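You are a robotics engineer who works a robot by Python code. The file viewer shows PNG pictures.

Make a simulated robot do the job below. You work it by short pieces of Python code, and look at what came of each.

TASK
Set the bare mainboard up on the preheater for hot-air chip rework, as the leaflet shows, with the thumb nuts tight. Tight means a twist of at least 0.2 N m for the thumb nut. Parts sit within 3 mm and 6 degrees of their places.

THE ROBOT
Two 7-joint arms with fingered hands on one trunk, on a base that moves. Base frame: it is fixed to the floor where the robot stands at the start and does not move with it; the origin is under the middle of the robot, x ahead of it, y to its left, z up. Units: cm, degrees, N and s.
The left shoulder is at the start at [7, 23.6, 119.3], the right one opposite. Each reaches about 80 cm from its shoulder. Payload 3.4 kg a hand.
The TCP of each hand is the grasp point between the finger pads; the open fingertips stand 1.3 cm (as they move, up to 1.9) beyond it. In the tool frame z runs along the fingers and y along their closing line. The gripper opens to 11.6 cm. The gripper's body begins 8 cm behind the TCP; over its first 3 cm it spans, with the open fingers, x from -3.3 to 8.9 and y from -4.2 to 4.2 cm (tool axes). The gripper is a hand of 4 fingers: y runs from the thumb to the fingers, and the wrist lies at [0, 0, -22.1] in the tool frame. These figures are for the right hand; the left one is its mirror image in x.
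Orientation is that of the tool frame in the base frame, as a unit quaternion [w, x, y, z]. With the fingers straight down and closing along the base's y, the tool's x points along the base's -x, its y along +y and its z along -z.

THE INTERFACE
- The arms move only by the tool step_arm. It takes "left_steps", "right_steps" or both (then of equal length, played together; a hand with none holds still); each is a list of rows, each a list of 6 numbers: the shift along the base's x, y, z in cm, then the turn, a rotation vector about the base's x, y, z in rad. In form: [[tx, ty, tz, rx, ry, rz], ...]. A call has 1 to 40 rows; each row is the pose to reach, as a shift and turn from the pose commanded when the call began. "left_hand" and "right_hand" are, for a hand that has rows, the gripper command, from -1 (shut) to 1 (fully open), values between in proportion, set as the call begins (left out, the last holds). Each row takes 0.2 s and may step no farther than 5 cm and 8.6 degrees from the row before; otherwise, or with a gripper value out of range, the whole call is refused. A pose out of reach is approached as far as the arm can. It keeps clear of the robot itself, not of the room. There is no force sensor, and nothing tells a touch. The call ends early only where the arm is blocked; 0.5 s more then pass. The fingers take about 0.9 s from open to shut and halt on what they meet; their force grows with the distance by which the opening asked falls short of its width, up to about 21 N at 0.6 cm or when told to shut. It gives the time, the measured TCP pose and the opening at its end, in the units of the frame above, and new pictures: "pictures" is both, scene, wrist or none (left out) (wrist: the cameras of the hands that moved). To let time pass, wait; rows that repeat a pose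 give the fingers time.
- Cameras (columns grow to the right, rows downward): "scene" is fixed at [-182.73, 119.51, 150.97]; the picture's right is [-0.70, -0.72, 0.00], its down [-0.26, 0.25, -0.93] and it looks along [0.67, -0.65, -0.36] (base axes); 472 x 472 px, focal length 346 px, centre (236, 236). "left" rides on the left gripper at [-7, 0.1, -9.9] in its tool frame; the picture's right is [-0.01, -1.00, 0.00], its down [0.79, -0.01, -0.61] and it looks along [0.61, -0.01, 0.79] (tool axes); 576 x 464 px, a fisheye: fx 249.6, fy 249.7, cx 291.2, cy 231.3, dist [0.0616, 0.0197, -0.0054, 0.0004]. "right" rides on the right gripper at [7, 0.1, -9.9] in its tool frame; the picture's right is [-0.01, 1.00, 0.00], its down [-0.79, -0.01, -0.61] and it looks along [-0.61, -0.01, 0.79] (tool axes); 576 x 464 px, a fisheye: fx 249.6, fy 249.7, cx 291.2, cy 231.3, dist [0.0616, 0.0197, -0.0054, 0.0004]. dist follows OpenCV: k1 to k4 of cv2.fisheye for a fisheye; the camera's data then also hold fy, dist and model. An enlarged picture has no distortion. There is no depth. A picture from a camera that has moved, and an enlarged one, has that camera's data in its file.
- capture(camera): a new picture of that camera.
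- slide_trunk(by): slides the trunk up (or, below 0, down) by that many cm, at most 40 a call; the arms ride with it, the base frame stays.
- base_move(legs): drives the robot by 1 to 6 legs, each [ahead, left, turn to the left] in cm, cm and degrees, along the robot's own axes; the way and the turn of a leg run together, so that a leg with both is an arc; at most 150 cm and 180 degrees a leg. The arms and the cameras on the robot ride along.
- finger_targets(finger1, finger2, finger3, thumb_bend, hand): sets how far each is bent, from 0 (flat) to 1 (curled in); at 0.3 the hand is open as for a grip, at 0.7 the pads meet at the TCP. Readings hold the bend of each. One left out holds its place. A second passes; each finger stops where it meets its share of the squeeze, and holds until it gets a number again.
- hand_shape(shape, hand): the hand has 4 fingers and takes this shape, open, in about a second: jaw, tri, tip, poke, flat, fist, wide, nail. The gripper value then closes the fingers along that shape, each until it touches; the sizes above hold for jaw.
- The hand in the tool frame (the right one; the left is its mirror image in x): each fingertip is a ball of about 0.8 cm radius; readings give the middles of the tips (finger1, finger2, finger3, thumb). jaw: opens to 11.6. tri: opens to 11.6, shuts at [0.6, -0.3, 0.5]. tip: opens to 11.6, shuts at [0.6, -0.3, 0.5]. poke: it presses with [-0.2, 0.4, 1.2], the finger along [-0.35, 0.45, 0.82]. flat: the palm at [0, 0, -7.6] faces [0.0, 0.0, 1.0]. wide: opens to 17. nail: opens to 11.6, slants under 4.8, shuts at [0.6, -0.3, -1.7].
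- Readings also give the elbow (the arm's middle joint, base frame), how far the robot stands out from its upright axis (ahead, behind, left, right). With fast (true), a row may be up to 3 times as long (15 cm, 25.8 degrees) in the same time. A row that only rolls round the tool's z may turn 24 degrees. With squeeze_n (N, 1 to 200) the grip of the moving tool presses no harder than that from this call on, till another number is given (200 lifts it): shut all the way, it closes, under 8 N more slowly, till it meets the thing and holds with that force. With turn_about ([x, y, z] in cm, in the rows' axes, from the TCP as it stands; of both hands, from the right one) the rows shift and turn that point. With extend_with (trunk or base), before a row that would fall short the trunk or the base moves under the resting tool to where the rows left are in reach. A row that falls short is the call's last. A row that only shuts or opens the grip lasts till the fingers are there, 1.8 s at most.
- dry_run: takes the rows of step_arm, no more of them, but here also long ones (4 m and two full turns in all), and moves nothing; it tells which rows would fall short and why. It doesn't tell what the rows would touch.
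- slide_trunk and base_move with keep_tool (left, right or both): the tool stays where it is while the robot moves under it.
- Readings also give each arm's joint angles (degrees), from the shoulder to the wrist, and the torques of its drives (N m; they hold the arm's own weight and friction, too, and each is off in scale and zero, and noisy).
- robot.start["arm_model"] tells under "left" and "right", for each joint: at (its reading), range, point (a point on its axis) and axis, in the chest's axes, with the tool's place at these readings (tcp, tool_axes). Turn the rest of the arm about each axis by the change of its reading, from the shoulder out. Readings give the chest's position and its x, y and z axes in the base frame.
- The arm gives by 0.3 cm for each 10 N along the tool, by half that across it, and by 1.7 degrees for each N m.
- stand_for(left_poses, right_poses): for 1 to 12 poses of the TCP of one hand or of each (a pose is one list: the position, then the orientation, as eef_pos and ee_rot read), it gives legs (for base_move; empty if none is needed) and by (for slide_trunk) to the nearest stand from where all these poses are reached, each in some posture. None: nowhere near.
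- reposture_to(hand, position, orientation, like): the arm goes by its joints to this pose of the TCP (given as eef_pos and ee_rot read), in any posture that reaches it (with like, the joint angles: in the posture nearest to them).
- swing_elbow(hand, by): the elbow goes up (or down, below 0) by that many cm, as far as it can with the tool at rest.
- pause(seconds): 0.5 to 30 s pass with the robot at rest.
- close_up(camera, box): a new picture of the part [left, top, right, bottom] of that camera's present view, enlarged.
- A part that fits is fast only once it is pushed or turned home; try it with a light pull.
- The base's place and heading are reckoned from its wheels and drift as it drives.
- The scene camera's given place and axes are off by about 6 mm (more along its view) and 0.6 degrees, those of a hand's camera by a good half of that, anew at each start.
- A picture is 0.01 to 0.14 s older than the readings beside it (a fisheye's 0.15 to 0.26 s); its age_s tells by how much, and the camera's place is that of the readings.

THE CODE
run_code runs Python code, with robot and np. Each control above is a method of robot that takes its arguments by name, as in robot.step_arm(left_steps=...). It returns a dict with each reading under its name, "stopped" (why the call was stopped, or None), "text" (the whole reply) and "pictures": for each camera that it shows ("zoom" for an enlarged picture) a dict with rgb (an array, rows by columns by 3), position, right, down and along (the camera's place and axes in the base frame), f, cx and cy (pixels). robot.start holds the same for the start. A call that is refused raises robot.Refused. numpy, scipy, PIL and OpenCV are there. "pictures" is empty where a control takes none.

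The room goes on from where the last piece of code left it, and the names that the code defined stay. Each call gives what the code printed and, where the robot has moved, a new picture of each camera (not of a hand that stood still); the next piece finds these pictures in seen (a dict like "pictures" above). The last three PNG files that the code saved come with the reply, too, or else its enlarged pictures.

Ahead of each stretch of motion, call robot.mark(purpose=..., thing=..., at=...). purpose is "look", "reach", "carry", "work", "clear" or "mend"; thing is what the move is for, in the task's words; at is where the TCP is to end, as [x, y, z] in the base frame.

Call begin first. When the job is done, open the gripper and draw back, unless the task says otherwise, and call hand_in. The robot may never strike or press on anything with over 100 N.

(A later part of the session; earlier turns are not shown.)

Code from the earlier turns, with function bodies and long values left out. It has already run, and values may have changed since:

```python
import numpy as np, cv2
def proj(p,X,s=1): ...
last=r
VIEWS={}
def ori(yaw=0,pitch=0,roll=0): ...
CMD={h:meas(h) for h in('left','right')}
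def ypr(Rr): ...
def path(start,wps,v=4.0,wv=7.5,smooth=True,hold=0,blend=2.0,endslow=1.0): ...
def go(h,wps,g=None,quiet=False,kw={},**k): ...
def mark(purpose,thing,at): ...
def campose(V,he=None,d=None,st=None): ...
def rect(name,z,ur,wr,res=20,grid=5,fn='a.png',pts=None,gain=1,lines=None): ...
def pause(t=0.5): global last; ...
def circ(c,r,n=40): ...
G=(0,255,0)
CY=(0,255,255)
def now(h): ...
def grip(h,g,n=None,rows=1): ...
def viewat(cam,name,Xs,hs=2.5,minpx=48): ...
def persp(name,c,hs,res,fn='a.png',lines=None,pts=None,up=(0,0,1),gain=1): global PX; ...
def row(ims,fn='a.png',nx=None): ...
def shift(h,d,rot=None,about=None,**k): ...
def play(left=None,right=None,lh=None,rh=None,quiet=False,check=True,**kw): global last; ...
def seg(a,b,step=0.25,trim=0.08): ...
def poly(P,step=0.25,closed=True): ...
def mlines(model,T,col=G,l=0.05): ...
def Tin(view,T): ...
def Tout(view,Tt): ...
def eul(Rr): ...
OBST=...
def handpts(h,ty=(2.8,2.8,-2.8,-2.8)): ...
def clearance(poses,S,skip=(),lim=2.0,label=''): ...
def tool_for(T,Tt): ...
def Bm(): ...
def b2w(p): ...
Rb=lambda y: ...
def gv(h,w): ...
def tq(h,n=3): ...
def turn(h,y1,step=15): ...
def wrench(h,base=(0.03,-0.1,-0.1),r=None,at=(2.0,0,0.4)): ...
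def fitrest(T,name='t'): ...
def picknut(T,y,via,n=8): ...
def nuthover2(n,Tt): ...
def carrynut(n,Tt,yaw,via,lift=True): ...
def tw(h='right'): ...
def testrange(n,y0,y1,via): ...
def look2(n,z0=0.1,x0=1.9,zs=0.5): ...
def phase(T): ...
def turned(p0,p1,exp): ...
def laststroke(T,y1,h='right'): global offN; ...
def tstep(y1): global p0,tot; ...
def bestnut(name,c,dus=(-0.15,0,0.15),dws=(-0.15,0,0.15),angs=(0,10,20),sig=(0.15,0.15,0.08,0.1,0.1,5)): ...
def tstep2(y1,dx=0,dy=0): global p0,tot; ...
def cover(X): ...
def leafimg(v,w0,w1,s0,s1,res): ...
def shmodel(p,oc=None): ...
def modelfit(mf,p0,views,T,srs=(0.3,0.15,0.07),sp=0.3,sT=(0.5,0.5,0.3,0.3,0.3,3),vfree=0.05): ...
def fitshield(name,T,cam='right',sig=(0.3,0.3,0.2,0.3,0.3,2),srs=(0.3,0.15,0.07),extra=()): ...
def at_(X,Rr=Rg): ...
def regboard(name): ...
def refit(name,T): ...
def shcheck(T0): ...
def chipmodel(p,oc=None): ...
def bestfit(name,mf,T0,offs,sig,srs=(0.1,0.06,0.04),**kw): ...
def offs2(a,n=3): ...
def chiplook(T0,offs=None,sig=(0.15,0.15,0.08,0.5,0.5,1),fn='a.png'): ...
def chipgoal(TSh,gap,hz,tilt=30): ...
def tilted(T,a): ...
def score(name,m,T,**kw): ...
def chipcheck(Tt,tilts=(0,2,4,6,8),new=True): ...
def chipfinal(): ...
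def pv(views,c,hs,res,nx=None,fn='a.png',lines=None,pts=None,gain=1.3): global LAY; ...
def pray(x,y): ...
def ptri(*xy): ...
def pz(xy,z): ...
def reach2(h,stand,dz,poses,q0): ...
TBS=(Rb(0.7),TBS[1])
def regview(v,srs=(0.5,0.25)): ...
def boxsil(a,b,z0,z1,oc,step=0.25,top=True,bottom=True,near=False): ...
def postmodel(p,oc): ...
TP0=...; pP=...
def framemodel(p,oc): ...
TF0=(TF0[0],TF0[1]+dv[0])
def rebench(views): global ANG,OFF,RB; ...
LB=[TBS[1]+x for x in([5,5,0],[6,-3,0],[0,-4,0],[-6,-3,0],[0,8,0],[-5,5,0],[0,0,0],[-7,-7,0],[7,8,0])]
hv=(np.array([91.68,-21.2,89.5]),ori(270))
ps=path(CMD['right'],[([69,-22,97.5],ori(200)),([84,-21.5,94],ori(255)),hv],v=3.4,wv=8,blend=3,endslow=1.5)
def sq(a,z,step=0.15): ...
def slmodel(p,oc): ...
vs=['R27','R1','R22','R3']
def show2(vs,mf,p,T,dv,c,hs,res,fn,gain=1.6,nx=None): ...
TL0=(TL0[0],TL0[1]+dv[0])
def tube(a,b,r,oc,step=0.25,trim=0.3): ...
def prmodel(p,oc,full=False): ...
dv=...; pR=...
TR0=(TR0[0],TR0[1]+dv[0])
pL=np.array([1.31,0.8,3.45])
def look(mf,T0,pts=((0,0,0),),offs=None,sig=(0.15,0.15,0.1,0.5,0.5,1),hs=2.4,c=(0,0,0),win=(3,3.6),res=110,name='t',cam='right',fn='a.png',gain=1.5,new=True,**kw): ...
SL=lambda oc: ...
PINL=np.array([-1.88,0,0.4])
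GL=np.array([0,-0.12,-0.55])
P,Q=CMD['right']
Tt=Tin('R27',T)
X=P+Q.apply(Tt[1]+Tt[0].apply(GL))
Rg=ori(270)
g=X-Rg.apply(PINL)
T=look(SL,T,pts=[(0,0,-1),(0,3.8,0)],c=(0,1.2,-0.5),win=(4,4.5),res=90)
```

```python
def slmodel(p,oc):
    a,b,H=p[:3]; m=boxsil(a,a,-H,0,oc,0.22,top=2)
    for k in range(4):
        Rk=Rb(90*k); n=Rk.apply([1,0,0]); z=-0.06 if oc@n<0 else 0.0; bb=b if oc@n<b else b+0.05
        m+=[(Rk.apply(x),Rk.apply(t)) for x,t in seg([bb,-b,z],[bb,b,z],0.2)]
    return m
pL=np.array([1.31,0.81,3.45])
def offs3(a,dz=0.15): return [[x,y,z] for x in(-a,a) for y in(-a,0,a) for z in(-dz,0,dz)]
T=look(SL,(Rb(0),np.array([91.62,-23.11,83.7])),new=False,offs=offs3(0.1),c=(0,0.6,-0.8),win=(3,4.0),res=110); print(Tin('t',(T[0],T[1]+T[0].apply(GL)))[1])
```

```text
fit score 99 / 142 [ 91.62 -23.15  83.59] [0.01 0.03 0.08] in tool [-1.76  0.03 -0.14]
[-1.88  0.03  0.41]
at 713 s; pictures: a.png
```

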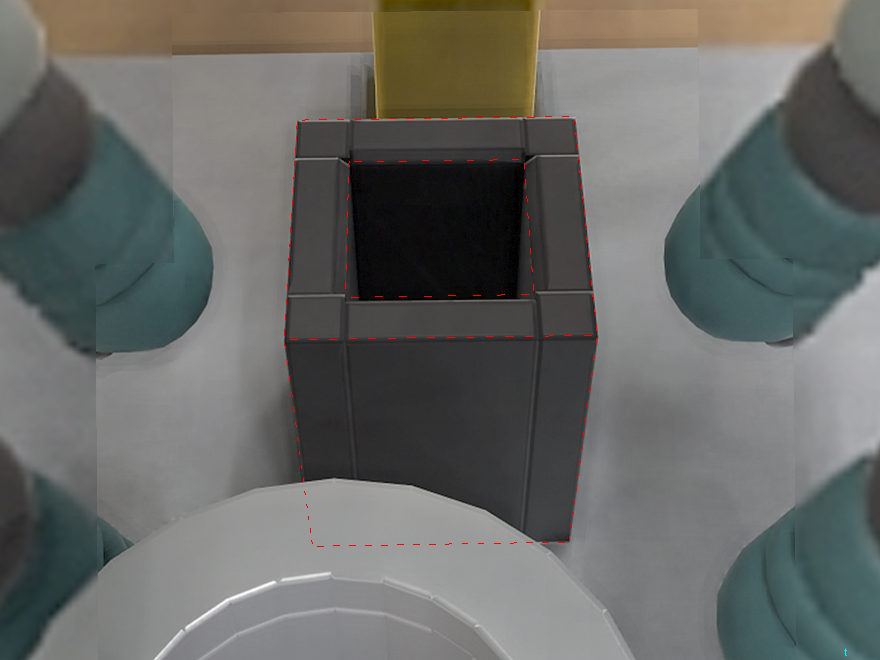

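```python
grip('right',gv('right',1.8),7); pause(0.7); print(last['right_fingertips'])
T=look(SL,T,pts=[(0,0,-1),(0,3.8,0)],offs=offs3(0.07,0.1),c=(0,1.2,-0.5),win=(4,4.5),res=90,sig=(0.15,0.15,0.1,1,1,1)); Tt=Tin('t',T)
tp=np.array(last['right_fingertips']); assert tp[1,1]-tp[2,1]>3.6
P,Q=CMD['right']; mark('carry','black sleeve',[70.56,-10.6,88.7])
go('right',[(P+[0,-0.15,0.5],Q),(P+[0,-0.75,1.1],Q),(P+[-0.1,-0.8,3.0],Q)],v=0.8,blend=0.3); pause(0.5)
T=look(SL,Tout(now('right'),Tt),pts=[(0,0,-1),(0,3.8,0)],offs=offs3(0.07,0.1),c=(0,1.2,-0.5),win=(4,4.5),res=90,sig=(0.15,0.15,0.1,2,2,2),fn='b.png'); Tt=Tin('t',T)
```

```text
grip 2.21 [[1.88, 0.88, 0.05], [-1.82, 1.86, 0.41], [-1.9, -1.88, 0.37], [1.82, -1.24, 0.22]] [0.7, 0.63, 0.63, 0.64] None
[[1.88, 0.88, 0.05], [-1.82, 1.86, 0.41], [-1.9, -1.88, 0.37], [1.82, -1.24, 0.22]]
fit score 81 / 142 [ 91.59 -23.17  83.6 ] [-0.04 -0.28  0.28] in tool [-1.78 -0.01 -0.15]
t=717.2 right: p=[ 91.56 -22.23  86.6 ] ypr=[-90.09   0.05  -0.1 ] dcmd=[ 0.   -0.09 -0.06] drot=[-0.05  0.1  -0.09] w=2.16 q=[56.7, 67.0, -86.1, 72.7, -94.7, 60.5, -127.5] tq=[10.12, 5.22, 5.51, -0.37, 0.14, -0.01, -0.13] stop=None
fit score 90 / 142 [ 91.48 -23.96  86.65] [-0.12 -0.18  0.02] in tool [-1.79 -0.01 -0.16]
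at 718 s; pictures: scene, right, a.png, b.png
```

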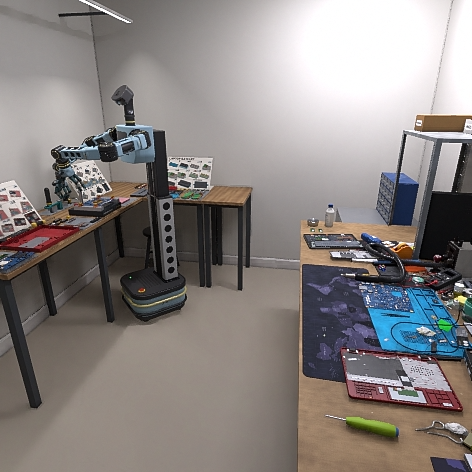

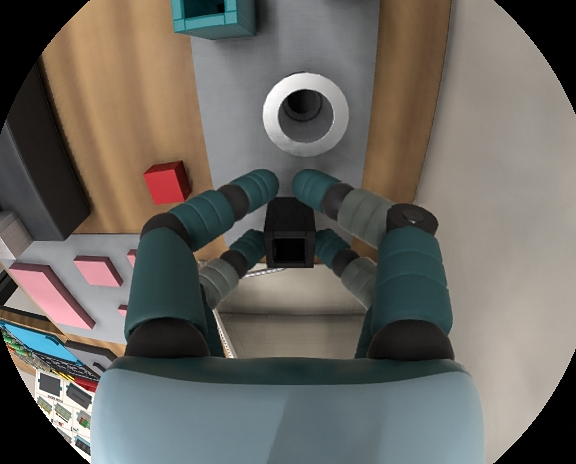

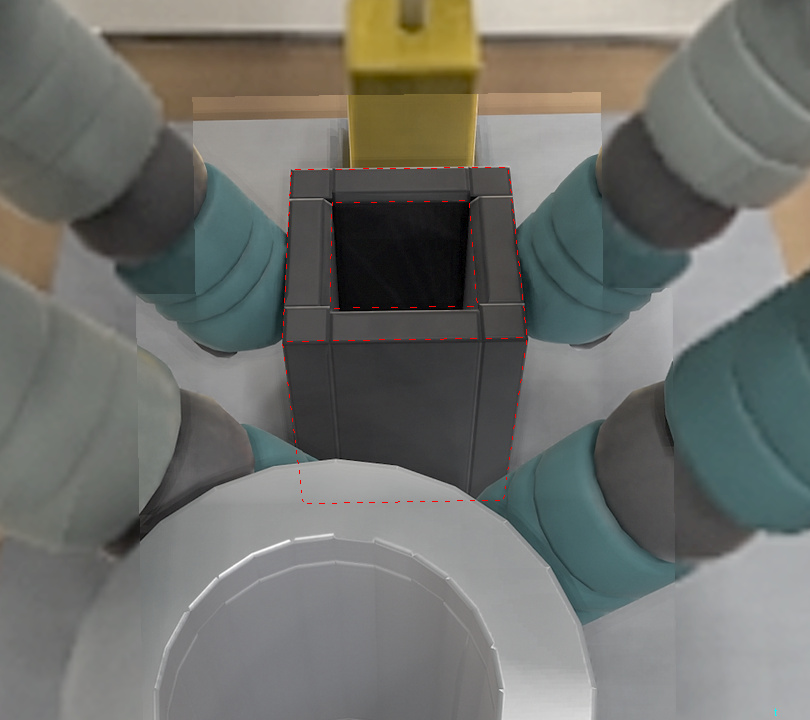

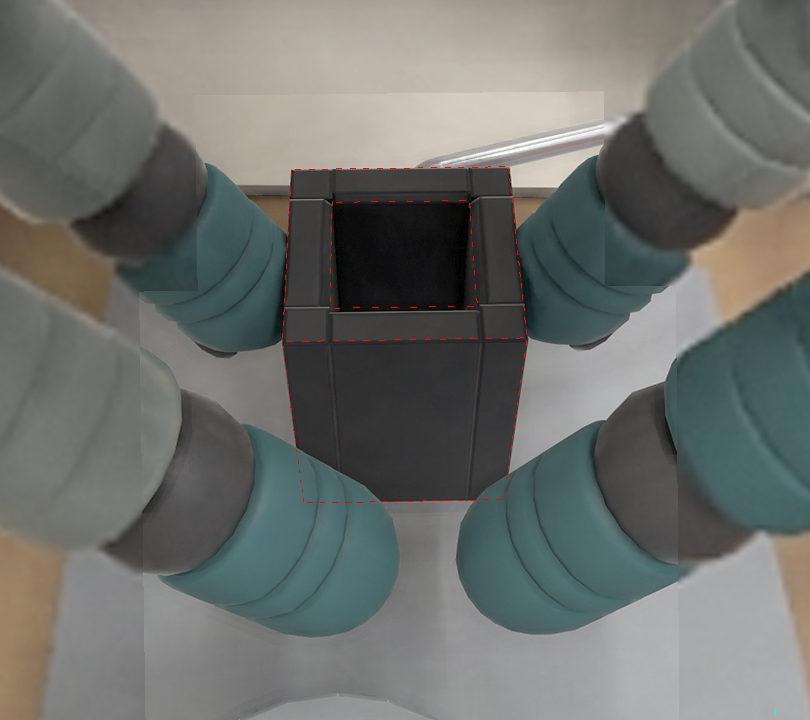

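```python
hv=tool_for((TP0[0],TP0[1]+[0,0,0.7+3.45]),Tt); print(hv[0],ypr(hv[1])); P,Q=CMD['right']
ps=path(CMD['right'],[(P+[-2,0,5],Q),([78,-15,101.6],hv[1]),(hv[0]+[0,0,1.2],hv[1]),hv],v=3.2,blend=2.5,endslow=1.8)
clearance(ps,handpts('right',(1,1.9,-1.9,-1.2)),lim=3,skip=('sleeve',)); clearance(ps,np.array([[*(Tt[1]+Tt[0].apply([x,y,-3.3])),0.15] for x in(-1.2,0,1.2) for y in(-1.2,0,1.2)]),lim=3,skip=('sleeve',))
play(right=ps); pause(0.5)
def postcheck(mf,Tt,H,top=True,pts=((0,0,-1),),sig=(0.12,0.12,0.1,1.5,1.5,1.5),c=(0,0,-2.5),win=(4.5,3.6),offs=None,lwin=(4.5,3.5)):
    T0=Tout(now('right'),Tt); ex=[TP0[1]+[0,0,z] for z in(0,-4,-8,-11)]+[TF0[1]]
    viewat('right','t',[T0[1]+T0[0].apply(p) for p in pts]+ex+[TBS[1]+x for x in([5,5,0],[6,-3,0],[0,-4,0],[0,8,0],[0,0,0],[7,8,0],[6,-8,0])],hs=2.4,minpx=30); Tb=regview('t')
    Tp,mp=bestfit('t',lambda oc:postmodel(pP,oc),TP0,offs2(0.1),(0.1,0.1,0.1,0.1,0.1,0.3))
    T,m=bestfit('t',mf,Tout('t',Tt),offs3(0.07,0.1) if offs is None else offs,sig)
    b=T[1]+T[0].apply([0,0,-H]); print('>>> bottom rel. post (board reg.)',b-TP0[1],'(post fit)',b-Tp[1],'top rel',T[1]-Tp[1],'rot',eul(Tp[0].inv()*T[0]))
    a=persp('t',T[1]+c,win,100,fn=None,gain=1.4,lines=mlines(m,T,col=(255,0,0),l=0.03)+mlines(mp,Tp))
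    viewat('left','tl',[T0[1]+[0,0,-H/2]]+ex[:3]+LB[:6],hs=3,minpx=30); regview('tl')
    oc=lambda TT:TT[0].inv().apply(campose(VIEWS['tl'])[0]-TT[1])
    Tpl,mpl=bestfit('tl',lambda oc:postmodel(pP,oc),TP0,offs2(0.1),(0.1,0.1,0.1,0.1,0.1,0.3)); Tl=(T[0],T[1]-Tp[1]+Tpl[1])
    b2=persp('tl',T[1]+[0,0,-H*0.7],lwin,100,fn=None,gain=1.4,lines=mlines(mf(oc(Tl)),Tl,col=(255,0,0),l=0.03)+mlines(mpl,Tpl))
    row([a,b2]); return T,Tp
T,Tp=postcheck(SL,Tt,3.45)
```

```text
[ 70.56 -10.63  99.91] [-89.71   0.11  -0.38]
 clearances (cm,row): {'gun': (2.25, 0), 'nozzle': (0.04, 0), 'probe': (2.29, 0), 'post': (2.82, 12)}
 clearances (cm,row): {'probe': (1.03, 0), 'post': (0.67, 12)}
t=720.8 right: p=[ 70.61 -10.83  99.96] ypr=[-89.52  -0.05  -0.15] dcmd=[ 0.04 -0.2   0.05] drot=[ 0.16 -0.22  0.19] w=2.16 q=[68.8, 67.8, -84.0, 123.3, -104.2, 82.9, -78.5] tq=[8.38, 2.68, 5.77, 0.68, 0.09, -0.18, -0.16] stop=None
objfit 17/18 rms 0.007
t offset [ 0.07 -0.19  0.04] [ 0.78  0.08 -0.09]
fit score 68 / 141 [ 70.56 -12.36  95.92] [0.4  0.01 0.01] in tool [-1.72  0.09  3.98]
fit score 93 / 142 [ 70.47 -12.41 100.04] [ 0.56 -0.18 -0.07] in tool [-1.77 -0.02 -0.15]
>>> bottom rel. post (board reg.) [-0.08  0.    0.68] (post fit) [-0.08 -0.05  0.68] top rel [-0.09 -0.05  4.13] rot [ 0.15 -0.19 -0.08]
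objfit 23/23 rms 0.013
tl offset [ 0.07 -0.02  0.04] [ 0.68  0.   -0.01]
fit score 135 / 176 [ 70.57 -12.45  95.88] [0.32 0.05 0.04] in tool [ 28.58 -16.89  16.48]
at 721 s; pictures: scene, right, a.png
```

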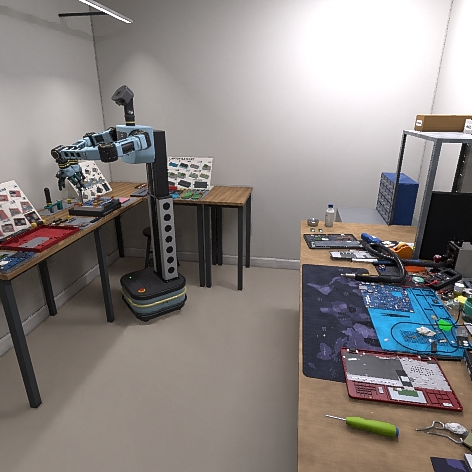

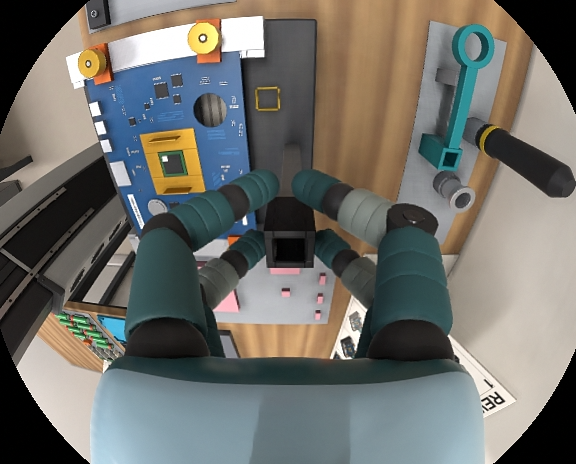

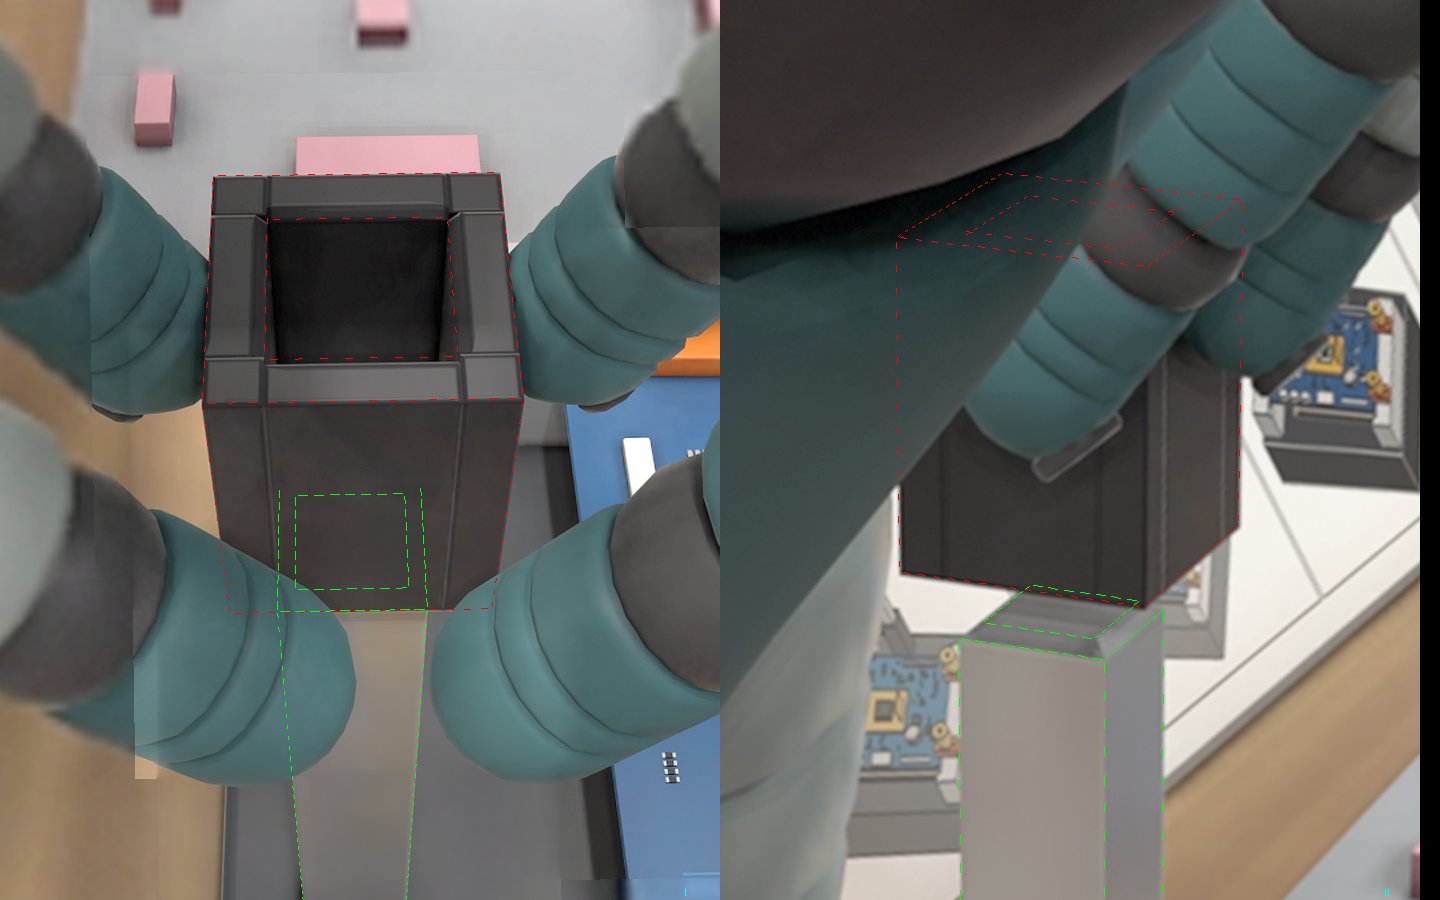

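```python
far=[[88.3,-12.1,85],[88.3,-12.1,81],[88.3,-8,85],[88.3,-4,85],[88.3,0,85],[88.3,-4,81],[94.7,-8.7,82],[94.7,-8.7,87],[94.7,-8.7,92],[94.7,-8.7,97],[92.3,-17.3,85],[92.3,-17.3,81]]
viewat('right','R28',far+LB,hs=3,minpx=30); regview('R28')
go('right',[shift('right',[0.08,0.03,-0.4]),shift('right',[0.08,0.03,-1.7])],v=0.5,blend=0.1); pause(0.5)
T,Tp=postcheck(SL,Tt,3.45); wrench('right',at=(-1.9,0,0.4))
```

```text
objfit 22/22 rms 0.008
R28 offset [ 0.07 -0.19  0.04] [ 0.79  0.13 -0.15]
t=722.8 right: p=[ 70.64 -10.68  98.38] ypr=[-89.52  -0.05  -0.15] dcmd=[-0.   -0.08  0.17] drot=[ 0.16 -0.22  0.19] w=1.75 q=[67.1, 66.9, -85.0, 121.8, -106.1, 81.0, -78.8] tq=[8.65, 2.27, 5.53, 0.69, -0.07, -0.14, -0.09] stop=None
objfit 17/17 rms 0.010
t offset [-0.   -0.12  0.05] [ 0.78 -0.01 -0.2 ]
fit score 75 / 141 [ 70.56 -12.41  96.02] [ 0.37 -0.    0.08] in tool [-1.9  -0.07  2.24]
fit score 111 / 142 [ 70.65 -12.25  98.25] [ 0.34  1.33 -1.84] in tool [-1.75  0.01  0.02]
>>> bottom rel. post (board reg.) [ 0.    0.05 -1.12] (post fit) [ 0.01  0.05 -1.22] top rel [0.09 0.16 2.23] rot [-0.03  1.33 -1.92]
objfit 23/23 rms 0.013
tl offset [ 0.06 -0.01  0.04] [ 0.68  0.01 -0.02]
fit score 97 / 176 [ 70.54 -12.39  95.93] [0.28 0.04 0.04] in tool [ 28.53 -16.87  16.43]
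hand on nut: Fx 0.3 Fy 0.2 N, twist 0.043 Nm
at 723 s; pictures: scene, right, a.png
```

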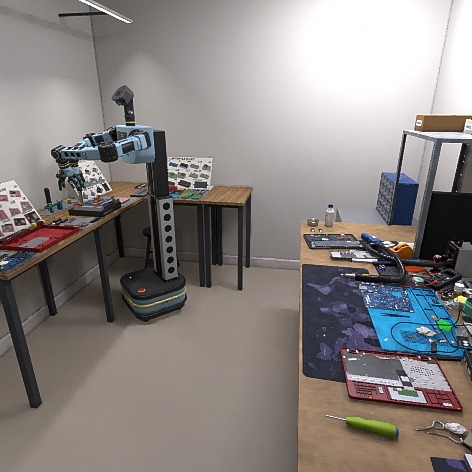

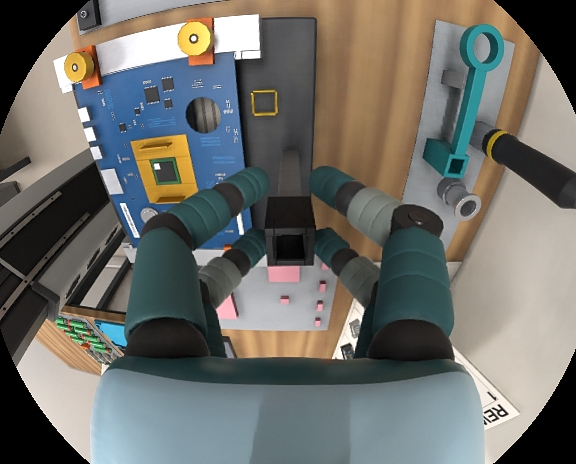

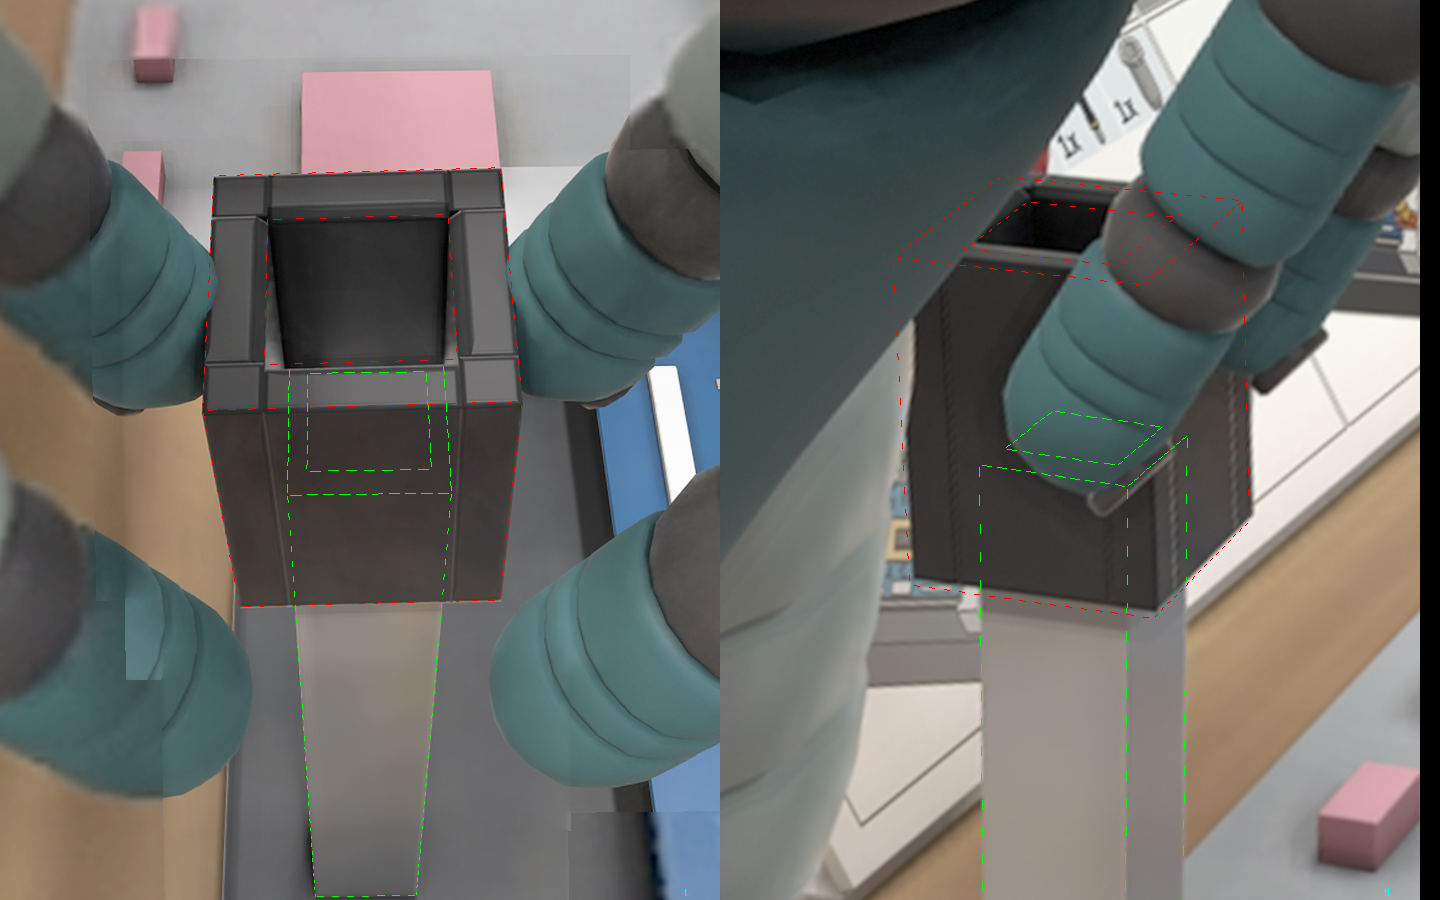

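```python
print(last['right_fingertips'],last['right_bend'])
ps=path(CMD['right'],[shift('right',[-0.08,-0.13,-0.3]),shift('right',[-0.08,-0.13,-2.2])],v=0.6,blend=0.1)
play(right=[CMD['right']]+ps,rh=-1,squeeze_n=7); pause(0.5); print(last['right_fingertips'])
Tt=Tin('t',T); T,Tp=postcheck(SL,Tt,3.45); wrench('right',at=(-1.9,0,0.4))
```

```text
[[1.86, 1.73, 0.46], [-1.93, 1.94, 0.46], [-1.92, -1.85, 0.54], [1.73, -1.75, 0.53]] [0.64, 0.63, 0.63, 0.64]
t=730.2 right: p=[ 70.49 -10.78  96.05] ypr=[-89.52  -0.05  -0.15] dcmd=[-0.08 -0.05  0.04] drot=[ 0.16 -0.22  0.19] w=0.71 q=[64.7, 65.9, -86.4, 120.0, -108.8, 78.3, -78.8] tq=[8.77, 2.91, 5.77, 1.28, 0.0, -0.13, -0.13] stop=None
[[1.95, 0.63, 0.33], [-1.82, 1.64, 0.51], [-1.92, -1.85, 0.54], [1.84, -0.6, 0.36]]
objfit 18/18 rms 0.012
t offset [ 0.03 -0.25 -0.02] [ 0.86 -0.06 -0.14]
fit score 61 / 141 [ 70.6  -12.41  95.94] [0.44 0.15 0.06] in tool [-1.84 -0.01  0.03]
fit score 87 / 142 [ 70.58 -12.34  96.01] [ 0.21  0.7  -0.36] in tool [-1.76 -0.02 -0.04]
>>> bottom rel. post (board reg.) [-0.02  0.05 -3.36] (post fit) [-0.06  0.05 -3.38] top rel [-0.01  0.08  0.07] rot [-0.23  0.55 -0.42]
objfit 22/22 rms 0.013
tl offset [ 0.07 -0.02  0.04] [ 0.68  0.01 -0.02]
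fit score 79 / 176 [ 70.54 -12.38  96.02] [0.34 0.06 0.06] in tool [ 28.55 -16.87  16.34]
hand on nut: Fx 0.2 Fy 0.4 N, twist -0.043 Nm
at 735 s; pictures: scene, right, a.png
```

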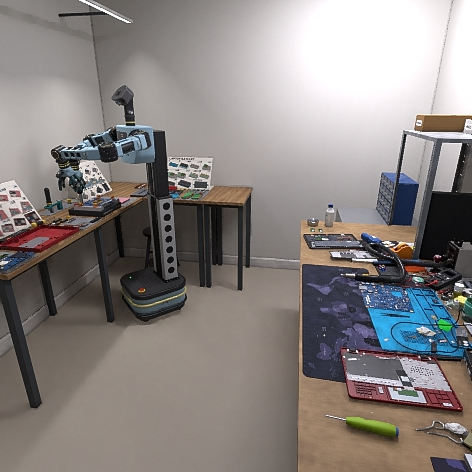

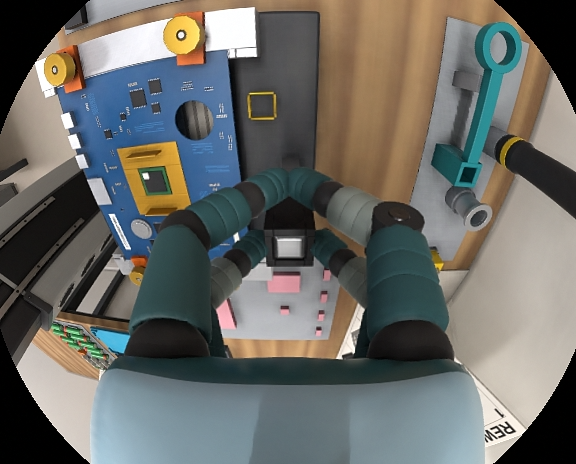

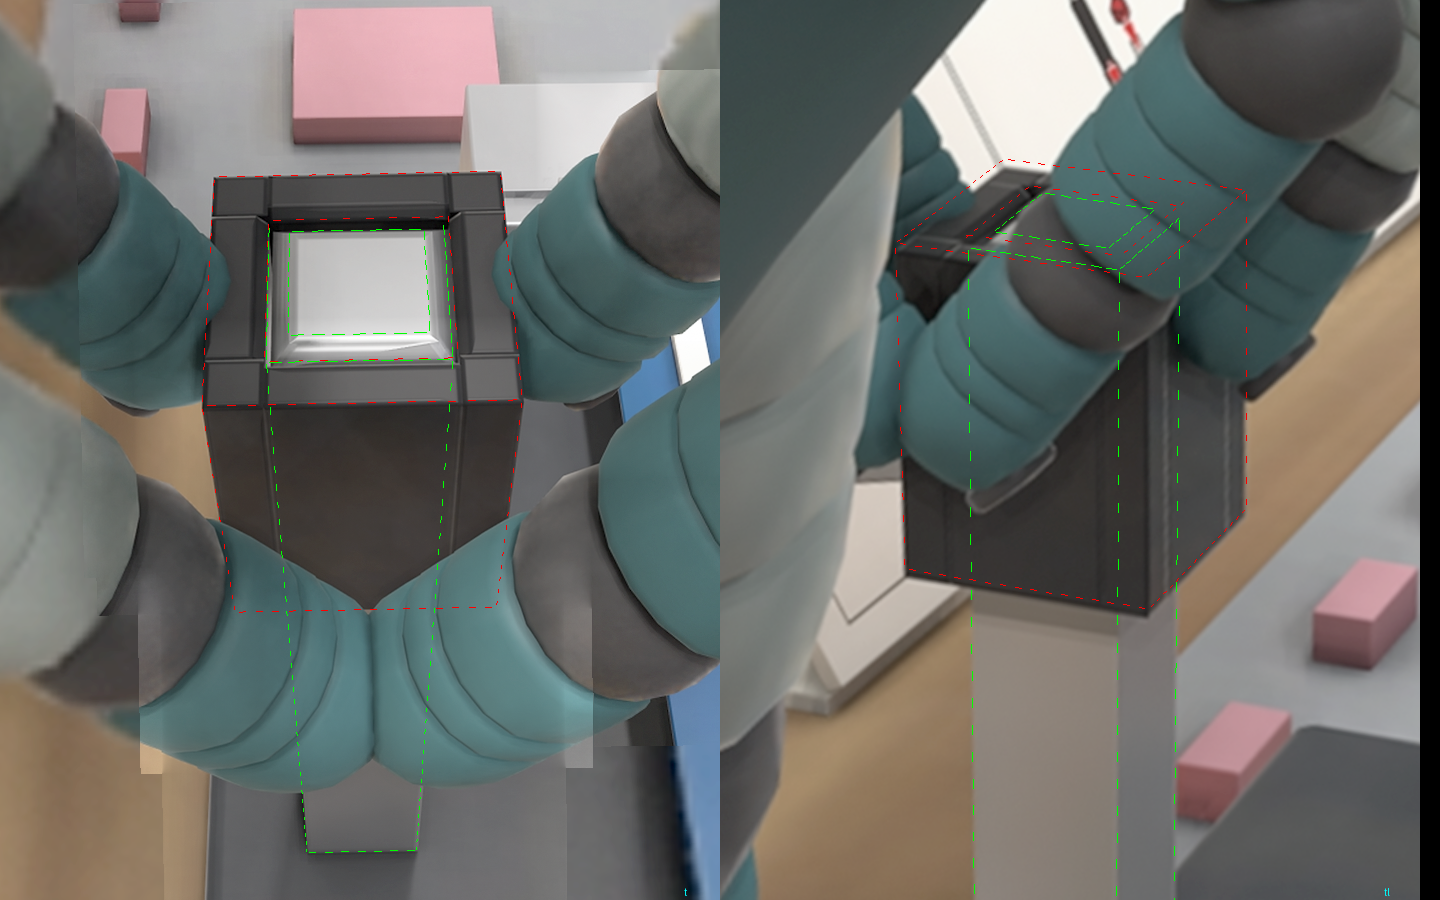

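```python
Tt=Tin('t',T); P,Q=CMD['right']
go('right',[(np.r_[P[0]+0.03,P[1]-0.03,88.7],Q)],v=1.4,endslow=2,kw=dict(squeeze_n=4)); pause(0.5); print(last['right_fingertips']); wrench('right',at=(-1.9,0,0.4))
T0=Tout(now('right'),Tt); viewat('right','t',[T0[1],T0[1]+[0,0,4],TP0[1],T0[1]-[0,0,3]],hs=3); T=look(SL,T0,new=False,offs=offs3(0.07,0.1),fn=None)
a=persp('t',T0[1]+[0,0,1],(6,4),70,fn=None,gain=1.4); b=(viewat('left','tl',[TP0[1],T0[1]-[0,0,2],T0[1]+[0,0,3]],hs=4),persp('tl',[70.56,-12.4,90.5],(8,5),55,fn=None,gain=1.4))[1]; row([a,b])
```

```text
t=739.2 right: p=[ 70.63 -10.85  88.59] ypr=[-89.52  -0.05  -0.15] dcmd=[ 0.04 -0.09 -0.11] drot=[ 0.16 -0.22  0.19] w=0.75 q=[57.6, 61.1, -90.3, 111.5, -116.1, 69.7, -79.3] tq=[8.8, 4.2, 5.52, 1.36, -0.06, -0.06, -0.16] stop=None
[[1.93, 0.51, 0.42], [-1.82, 1.64, 0.51], [-1.92, -1.85, 0.54], [1.83, -0.66, 0.4]]
hand on nut: Fx 0.2 Fy 0.3 N, twist 0.026 Nm
fit score 54 / 142 [ 70.65 -12.5   88.74] [ 0.24  0.77 -0.28] in tool [-1.73 -0.04 -0.09]
at 742 s; pictures: scene, right, a.png
```

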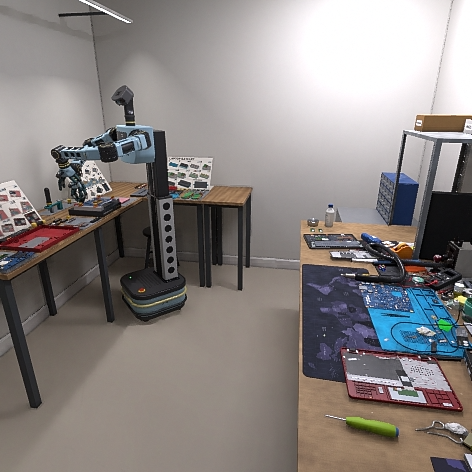

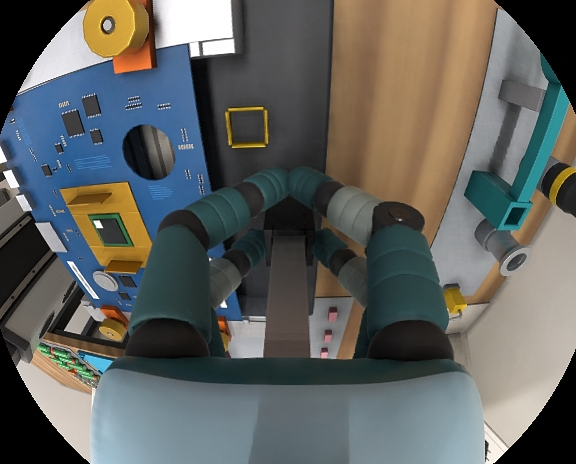

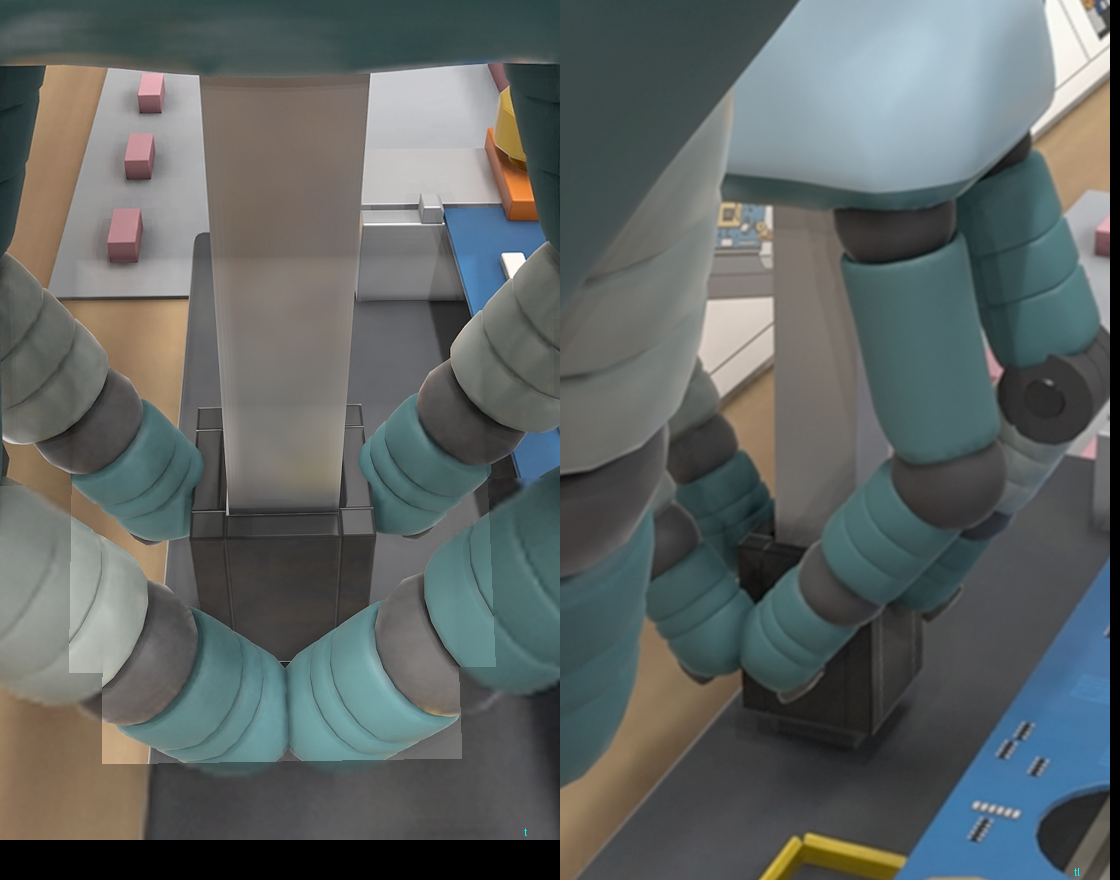

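```python
def fingerpts(ty,tz=0.42):
    """spheres of the four fingers with nails; returns array and finger index"""
    S=[];I=[]
    for k,(x,y) in enumerate(zip((1.9,-1.9,-1.9,1.9),ty)):
        sg=1 if k<2 else -1; a=y*sg
        pip=np.array([np.interp(a,[0,0.8,1.25,2.8,4.6,5.5,6.6],[4.0,4.3,4.45,4.9,5.4,5.55,5.6]),np.interp(a,[0.8,2.8,6.6],[-3.4,-3.85,-4.25])]); tip=np.array([a,tz]); b=np.array([2.85,-7.9])
        d=(tip-pip)/np.linalg.norm(tip-pip); n=np.array([d[1],-d[0]])
        for t in np.linspace(0,1,16): p=tip+(pip-tip)*t; S.append([x,sg*p[0],p[1],0.82+0.15*t]); I.append(k)
        for t in np.linspace(0.1,1,6): p=pip+(b-pip)*t; S.append([x,sg*p[0],p[1],1.08]); I.append(k)
        for dx in(-0.42,0,0.42):
            for l in(0.7,0.3,-0.1): p=tip+d*(l-(0.08 if dx else 0))+n*0.72; S.append([x+dx,sg*p[0],p[1],0.09]); I.append(k)
    return np.array(S),np.array(I)
BODY=handpts('right')[56:]
def dbox(X,lo,hi):
    q=np.maximum(np.array(lo)-X,X-np.array(hi)); return np.linalg.norm(np.maximum(q,0),axis=1)+np.minimum(q.max(1),0)
def dseg(X,a,b,r):
    a,b=np.array(a,float),np.array(b,float); t=np.clip((X-a)@(b-a)/((b-a)@(b-a)),0,1); return np.linalg.norm(X-a-t[:,None]*(b-a),axis=1)-r
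def dcyl(X,c,r,z0,z1):
    q=np.stack([np.hypot(X[:,0]-c[0],X[:,1]-c[1])-r,np.maximum(z0-X[:,2],X[:,2]-z1)],1); return np.linalg.norm(np.maximum(q,0),axis=1)+np.minimum(q.max(1),0)
def dleaf(X):
    dn=-(X[:,0]-82.3)*0.857+(X[:,2]-81)*0.514; return np.hypot(np.maximum(dn,0),np.maximum(X[:,1]-(-31.1-0.028*(X[:,2]-81)),0))
WIRE=np.array([[0,0,0],[0,0,1.07],[-4.03,-1.22,1.07],[-6.13,-2.2,-0.25]])
def dwire(X,T):
    W=T[0].apply(WIRE)+T[1]; return np.min([dseg(X,W[i],W[i+1],0.19) for i in range(3)],0)
PLACE={'board':lambda X:dbox(X,[50,-22.5,86.8],[66.33,-2.45,87.0]),'rail':lambda X:dbox(X,[48,-3.12,84],[68.45,0.35,86.87]),'stop':lambda X:dbox(X,[66.35,-3.2,86],[67.0,-2.45,87.4]),'clamp':lambda X:dbox(X,[62.8,-3.6,86],[65.05,0.4,87.42]),'nut':lambda X:dcyl(X,[63.93,-1.28],1.28,87,88.95),'sleeve':lambda X:dbox(X,[69.25,-13.72,84],[71.87,-11.1,87.9]),'post':lambda X:dbox(X,[69.77,-13.2,84],[71.35,-11.62,95.92])}
def evalgrasp(dy,dz,yaw,pitch,roll,drop=0.25,op=2.7,verbose=False):
    Rr=ori(270+yaw,pitch,roll); out={}
    cl=fingerpts((0.55,1.55,-1.55,-0.55))[0]; opn=fingerpts([s*(op/2+0.8) for s in(1,1,-1,-1)],0.48)[0]; rel=fingerpts([s*1.95 for s in(1,1,-1,-1)],0.46)[0]
    def X_(S,top,d=(0,0,0)): return Rr.apply(S[:,:3]-PINL)+top+[0,dy,-dz]+np.array(d,float)
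    T=(Rb(0),TR0[1])
    out['wire closed']=(dwire(X_(cl,T[1]),T)-cl[:,3]).min()
    out['wire open']=min((dwire(X_(opn,T[1],[0,0.25*min(h,1.5),h]),T)-opn[:,3]).min() for h in(0,0.5,1,1.5,2))
    A=np.r_[opn,BODY]; out['leaf']=(dleaf(X_(A,T[1]))-A[:,3]).min()
    top=TF0[1]+[0,0,-0.5+3.27+drop]
    for k,f in PLACE.items():
        A=np.r_[cl,BODY]; out[k]=(f(X_(A,top))-A[:,3]).min(); out[k+' rel']=(f(X_(rel,top))-rel[:,3]).min()
    if verbose: print((dy,dz,yaw,pitch,roll),{k:round(float(v),2) for k,v in out.items() if v<0.8})
    return out
print(ori(270,10).apply([[1,0,0],[0,0,-1]]),ori(270,0,10).apply([[0,1,0],[0,0,-1]]))
for a in[(0.4,0.25,0,0,0),(0.4,0.25,0,-8,0),(0.3,0.25,-10,-8,0),(0.3,0.25,-10,0,0),(0.4,0.25,-10,-6,0),(0.4,0.25,10,-6,0),(0.3,0.25,-15,-6,0),(0.4,0.25,-10,-6,6),(0.4,0.25,-10,-6,-6)]: evalgrasp(*a,verbose=True)
```

```text
[[ 0.    0.98 -0.17]
 [ 0.    0.17  0.98]] [[ 0.98 -0.    0.17]
 [-0.17  0.    0.98]]
(0.4, 0.25, 0, 0, 0) {'wire closed': 0.03, 'wire open': 0.17, 'board': -0.03, 'board rel': -0.13, 'rail': -0.23, 'rail rel': -0.25, 'stop': -0.09, 'stop rel': -0.52, 'clamp rel': 0.36, 'nut': 0.44, 'nut rel': -0.1}
(0.4, 0.25, 0, -8, 0) {'wire closed': -0.13, 'wire open': -0.0, 'leaf': -0.32, 'board': -0.02, 'board rel': -0.14, 'rail': 0.3, 'rail rel': 0.29, 'stop': 0.27, 'stop rel': 0.0, 'clamp rel': 0.65, 'nut rel': 0.25}
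(0.3, 0.25, -10, -8, 0) {'wire closed': 0.18, 'wire open': 0.4, 'leaf': -0.21, 'board': -0.02, 'board rel': -0.14, 'rail': 0.3, 'rail rel': 0.29, 'stop': 0.69, 'stop rel': -0.23, 'nut rel': 0.52}
(0.3, 0.25, -10, 0, 0) {'wire closed': 0.31, 'wire open': 0.52, 'board': -0.03, 'board rel': -0.13, 'rail': -0.22, 'rail rel': -0.25, 'stop': 0.38, 'stop rel': -0.53, 'nut': 0.75, 'nut rel': 0.17}
(0.4, 0.25, -10, -6, 0) {'wire closed': 0.31, 'wire open': 0.53, 'leaf': 0.25, 'board': -0.03, 'board rel': -0.13, 'rail': 0.17, 'rail rel': 0.15, 'stop': 0.64, 'stop rel': -0.35, 'nut rel': 0.39}
(0.4, 0.25, 10, -6, 0) {'wire closed': -0.53, 'wire open': -0.48, 'leaf': 0.15, 'board': -0.03, 'board rel': -0.13, 'rail': 0.17, 'rail rel': 0.15, 'stop': -0.1, 'stop rel': 0.15, 'clamp rel': 0.06, 'nut': 0.68, 'nut rel': 0.26}
(0.3, 0.25, -15, -6, 0) {'wire closed': 0.39, 'wire open': 0.65, 'leaf': 0.22, 'board': -0.01, 'board rel': -0.13, 'rail': 0.19, 'rail rel': 0.15, 'stop rel': -0.09, 'nut rel': 0.62}
(0.4, 0.25, -10, -6, 6) {'wire closed': 0.44, 'wire open': 0.66, 'board': -0.13, 'board rel': -0.33, 'rail': 0.12, 'rail rel': -0.07, 'stop': 0.55, 'stop rel': -0.33, 'nut': 0.68, 'nut rel': 0.09}
(0.4, 0.25, -10, -6, -6) {'wire closed': 0.2, 'wire open': 0.41, 'leaf': -1.44, 'board': -0.06, 'board rel': -0.14, 'rail': 0.24, 'rail rel': 0.38, 'stop': 0.67, 'stop rel': -0.12, 'nut rel': 0.67}
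at 742 s; pictures: none, as the robot has not moved
```

```python
mark('clear','black sleeve',CMD['right'][0]+[0,3,3])
grip('right',gv('right',3.3),8); pause(0.5); print(last['right_fingertips'])
TLG=(TP0[0],np.r_[TP0[1][:2],87.9])
viewat('left','tl',[TLG[1]-[0,0,2]]+LB[:6],hs=3,minpx=30); regview('tl')
T=look(SL,TLG,name='tl',new=False,offs=[[0,0,z] for z in(-0.1,0,0.1,0.3)],sig=(0.03,0.03,0.2,0.3,0.3,0.5),c=(0,0,-2),win=(3.5,3.5),res=100)
W=CMD['right'][0]+[0,0,22.1]; s=robot.capture(camera='scene')['pictures']['scene']; uv=proj(s,b2w(W)); viewat('scene','S5',[W-[0,0,6]],hs=18,minpx=20)
persp('S5',W-[0,0,6],(18,18),22,fn='b.png',lines=[(circ(W,6.5),G),(circ(W,4.5),CY)],gain=1.3)
```

```text
grip 3.29 [[1.86, 2.39, 0.58], [-1.87, 2.46, 0.5], [-1.87, -2.54, 0.48], [1.79, -2.45, 0.38]] [0.59, 0.58, 0.58, 0.58] None
[[1.86, 2.39, 0.58], [-1.87, 2.46, 0.5], [-1.87, -2.54, 0.48], [1.79, -2.45, 0.38]]
objfit 21/21 rms 0.014
tl offset [ 0.06 -0.01  0.05] [ 0.68  0.02 -0.01]
fit score 63 / 158 [ 70.55 -12.42  87.91] [ 0.28 -0.02  0.09] in tool [ 26.48 -16.91  24.17]
at 743 s; pictures: scene, right, a.png, b.png
```

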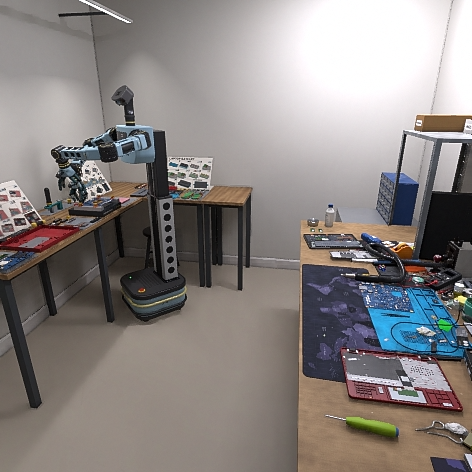

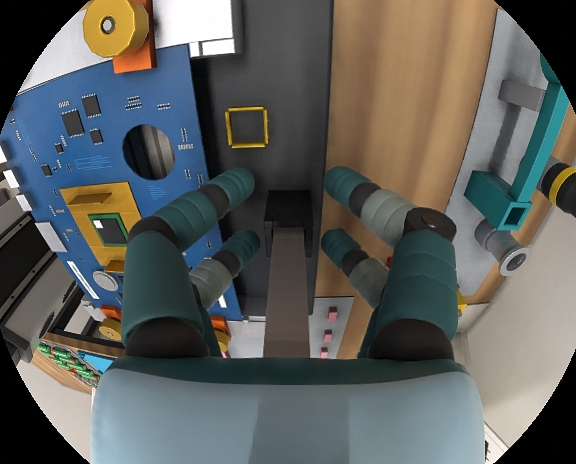

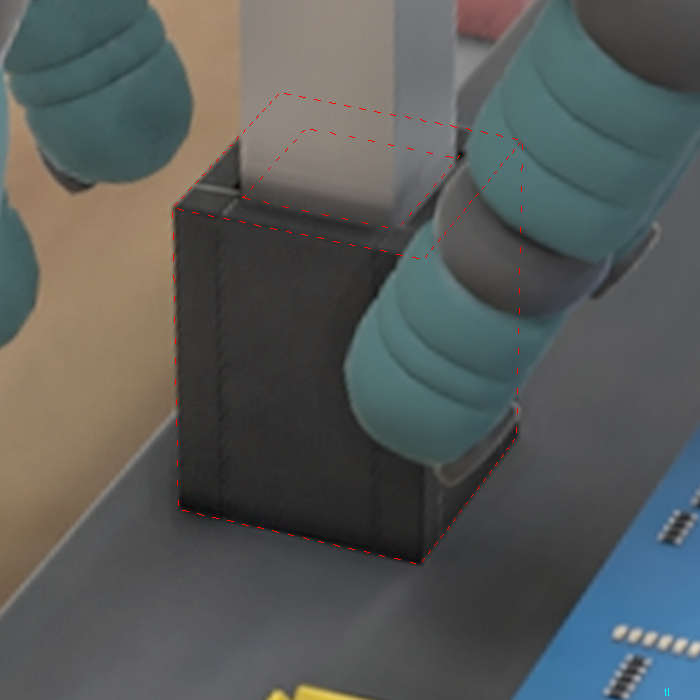

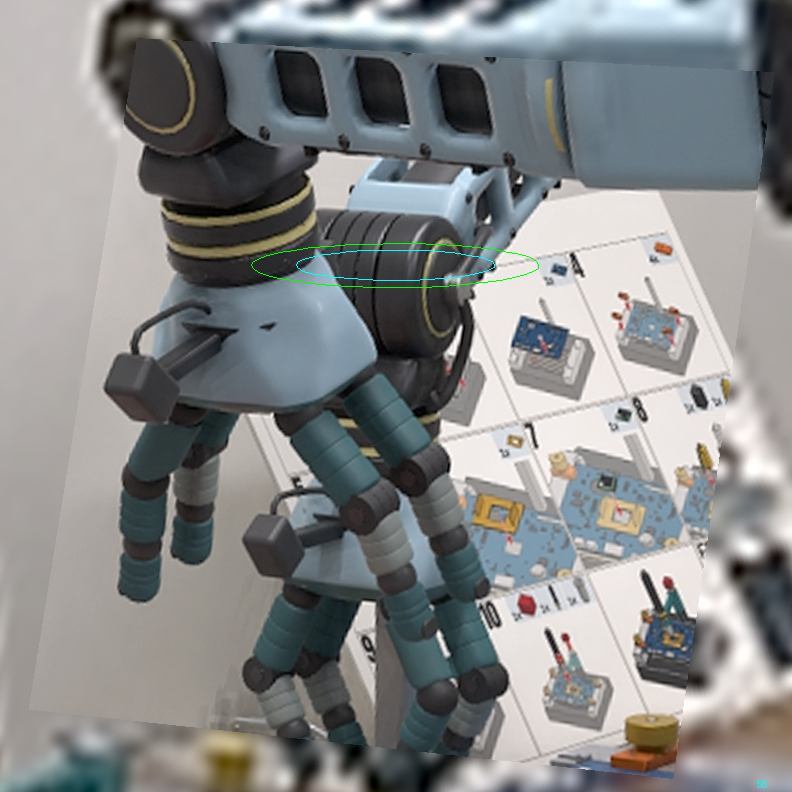

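```python
BODY[-1,3]=5.0
def handpts2(ty,tz=0.45): return np.r_[fingerpts(ty,tz)[0],BODY]
evalgrasp(0.38,0.25,-8,-8,0,drop=0.35,verbose=True)
OBST.pop('sleeve',None); OBST['sleeve2']=([69.25,-13.72,84],[71.87,-11.1,87.9]); OBST['nozzle']=([90.4,-19.15,80],[94.2,-15.35,85.9])
RgR=ori(262,-8); GR=np.array([0,0.38,-0.25]); gR=TR0[1]+GR-RgR.apply(PINL); print(gR)
P,Q=CMD['right']; mark('reach','probe',gR)
ps=path(CMD['right'],[(P+[0,3.2,1.5],Q),([78,-8.5,91.5],ori(268,-2)),([85.5,-22,90.5],ori(263,-7)),(gR+[-0.3,0.7,4.5],RgR),(gR+[0,0.6,3.0],RgR)],v=3.2,blend=1.5,endslow=1.8)
cl=clearance(ps[1:],handpts2((2.45,2.45,-2.45,-2.45)),lim=3,skip=('probe',)); assert min(v[0] for v in cl.values())>0.5
play(right=ps); pause(0.5)
def prmodel2(oc,full=False):
    m=boxsil(0.88,0.88,-3.27+(0 if full else 0.9),-0.04,oc,0.15,top=True,bottom=full,)
    return m+tube(WIRE[0],WIRE[1],0.19,oc,0.15,0.25)+tube(WIRE[1],WIRE[2],0.19,oc,trim=0.4)+tube(WIRE[2],WIRE[3],0.19,oc,trim=0.2)
T=look(prmodel2,TR0,pts=[(0,0,-1),(-3,-1,1),(-5,-2,0)],offs=offs3(0.12),c=(-1,0,-0.5),win=(3.5,5),res=100,gain=1.2)
```

```text
(0.38, 0.25, -8, -8, 0) {'wire closed': 0.18, 'wire open': 0.38, 'leaf': 0.63, 'board': 0.04, 'board rel': -0.14, 'rail': 0.4, 'rail rel': 0.39, 'stop': 0.66, 'stop rel': -0.13, 'nut rel': 0.47}
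[ 91.64 -25.09  83.96]
 clearances (cm,row): {'post': (0.37, 2), 'railL': (2.93, 0), 'sleeve2': (1.31, 0), 'leaf0': (1.2, 12), 'nozzle': (2.51, 12)}
Traceback (most recent call last):
  File "code279", line 9, in <module>
    cl=clearance(ps[1:],handpts2((2.45,2.45,-2.45,-2.45)),lim=3,skip=('probe',)); assert min(v[0] for v in cl.values())>0.5
                                                                                         ^^^^^^^^^^^^^^^^^^^^^^^^^^^^^^^^^^
AssertionError
at 743 s; pictures: none, as the robot has not moved
```

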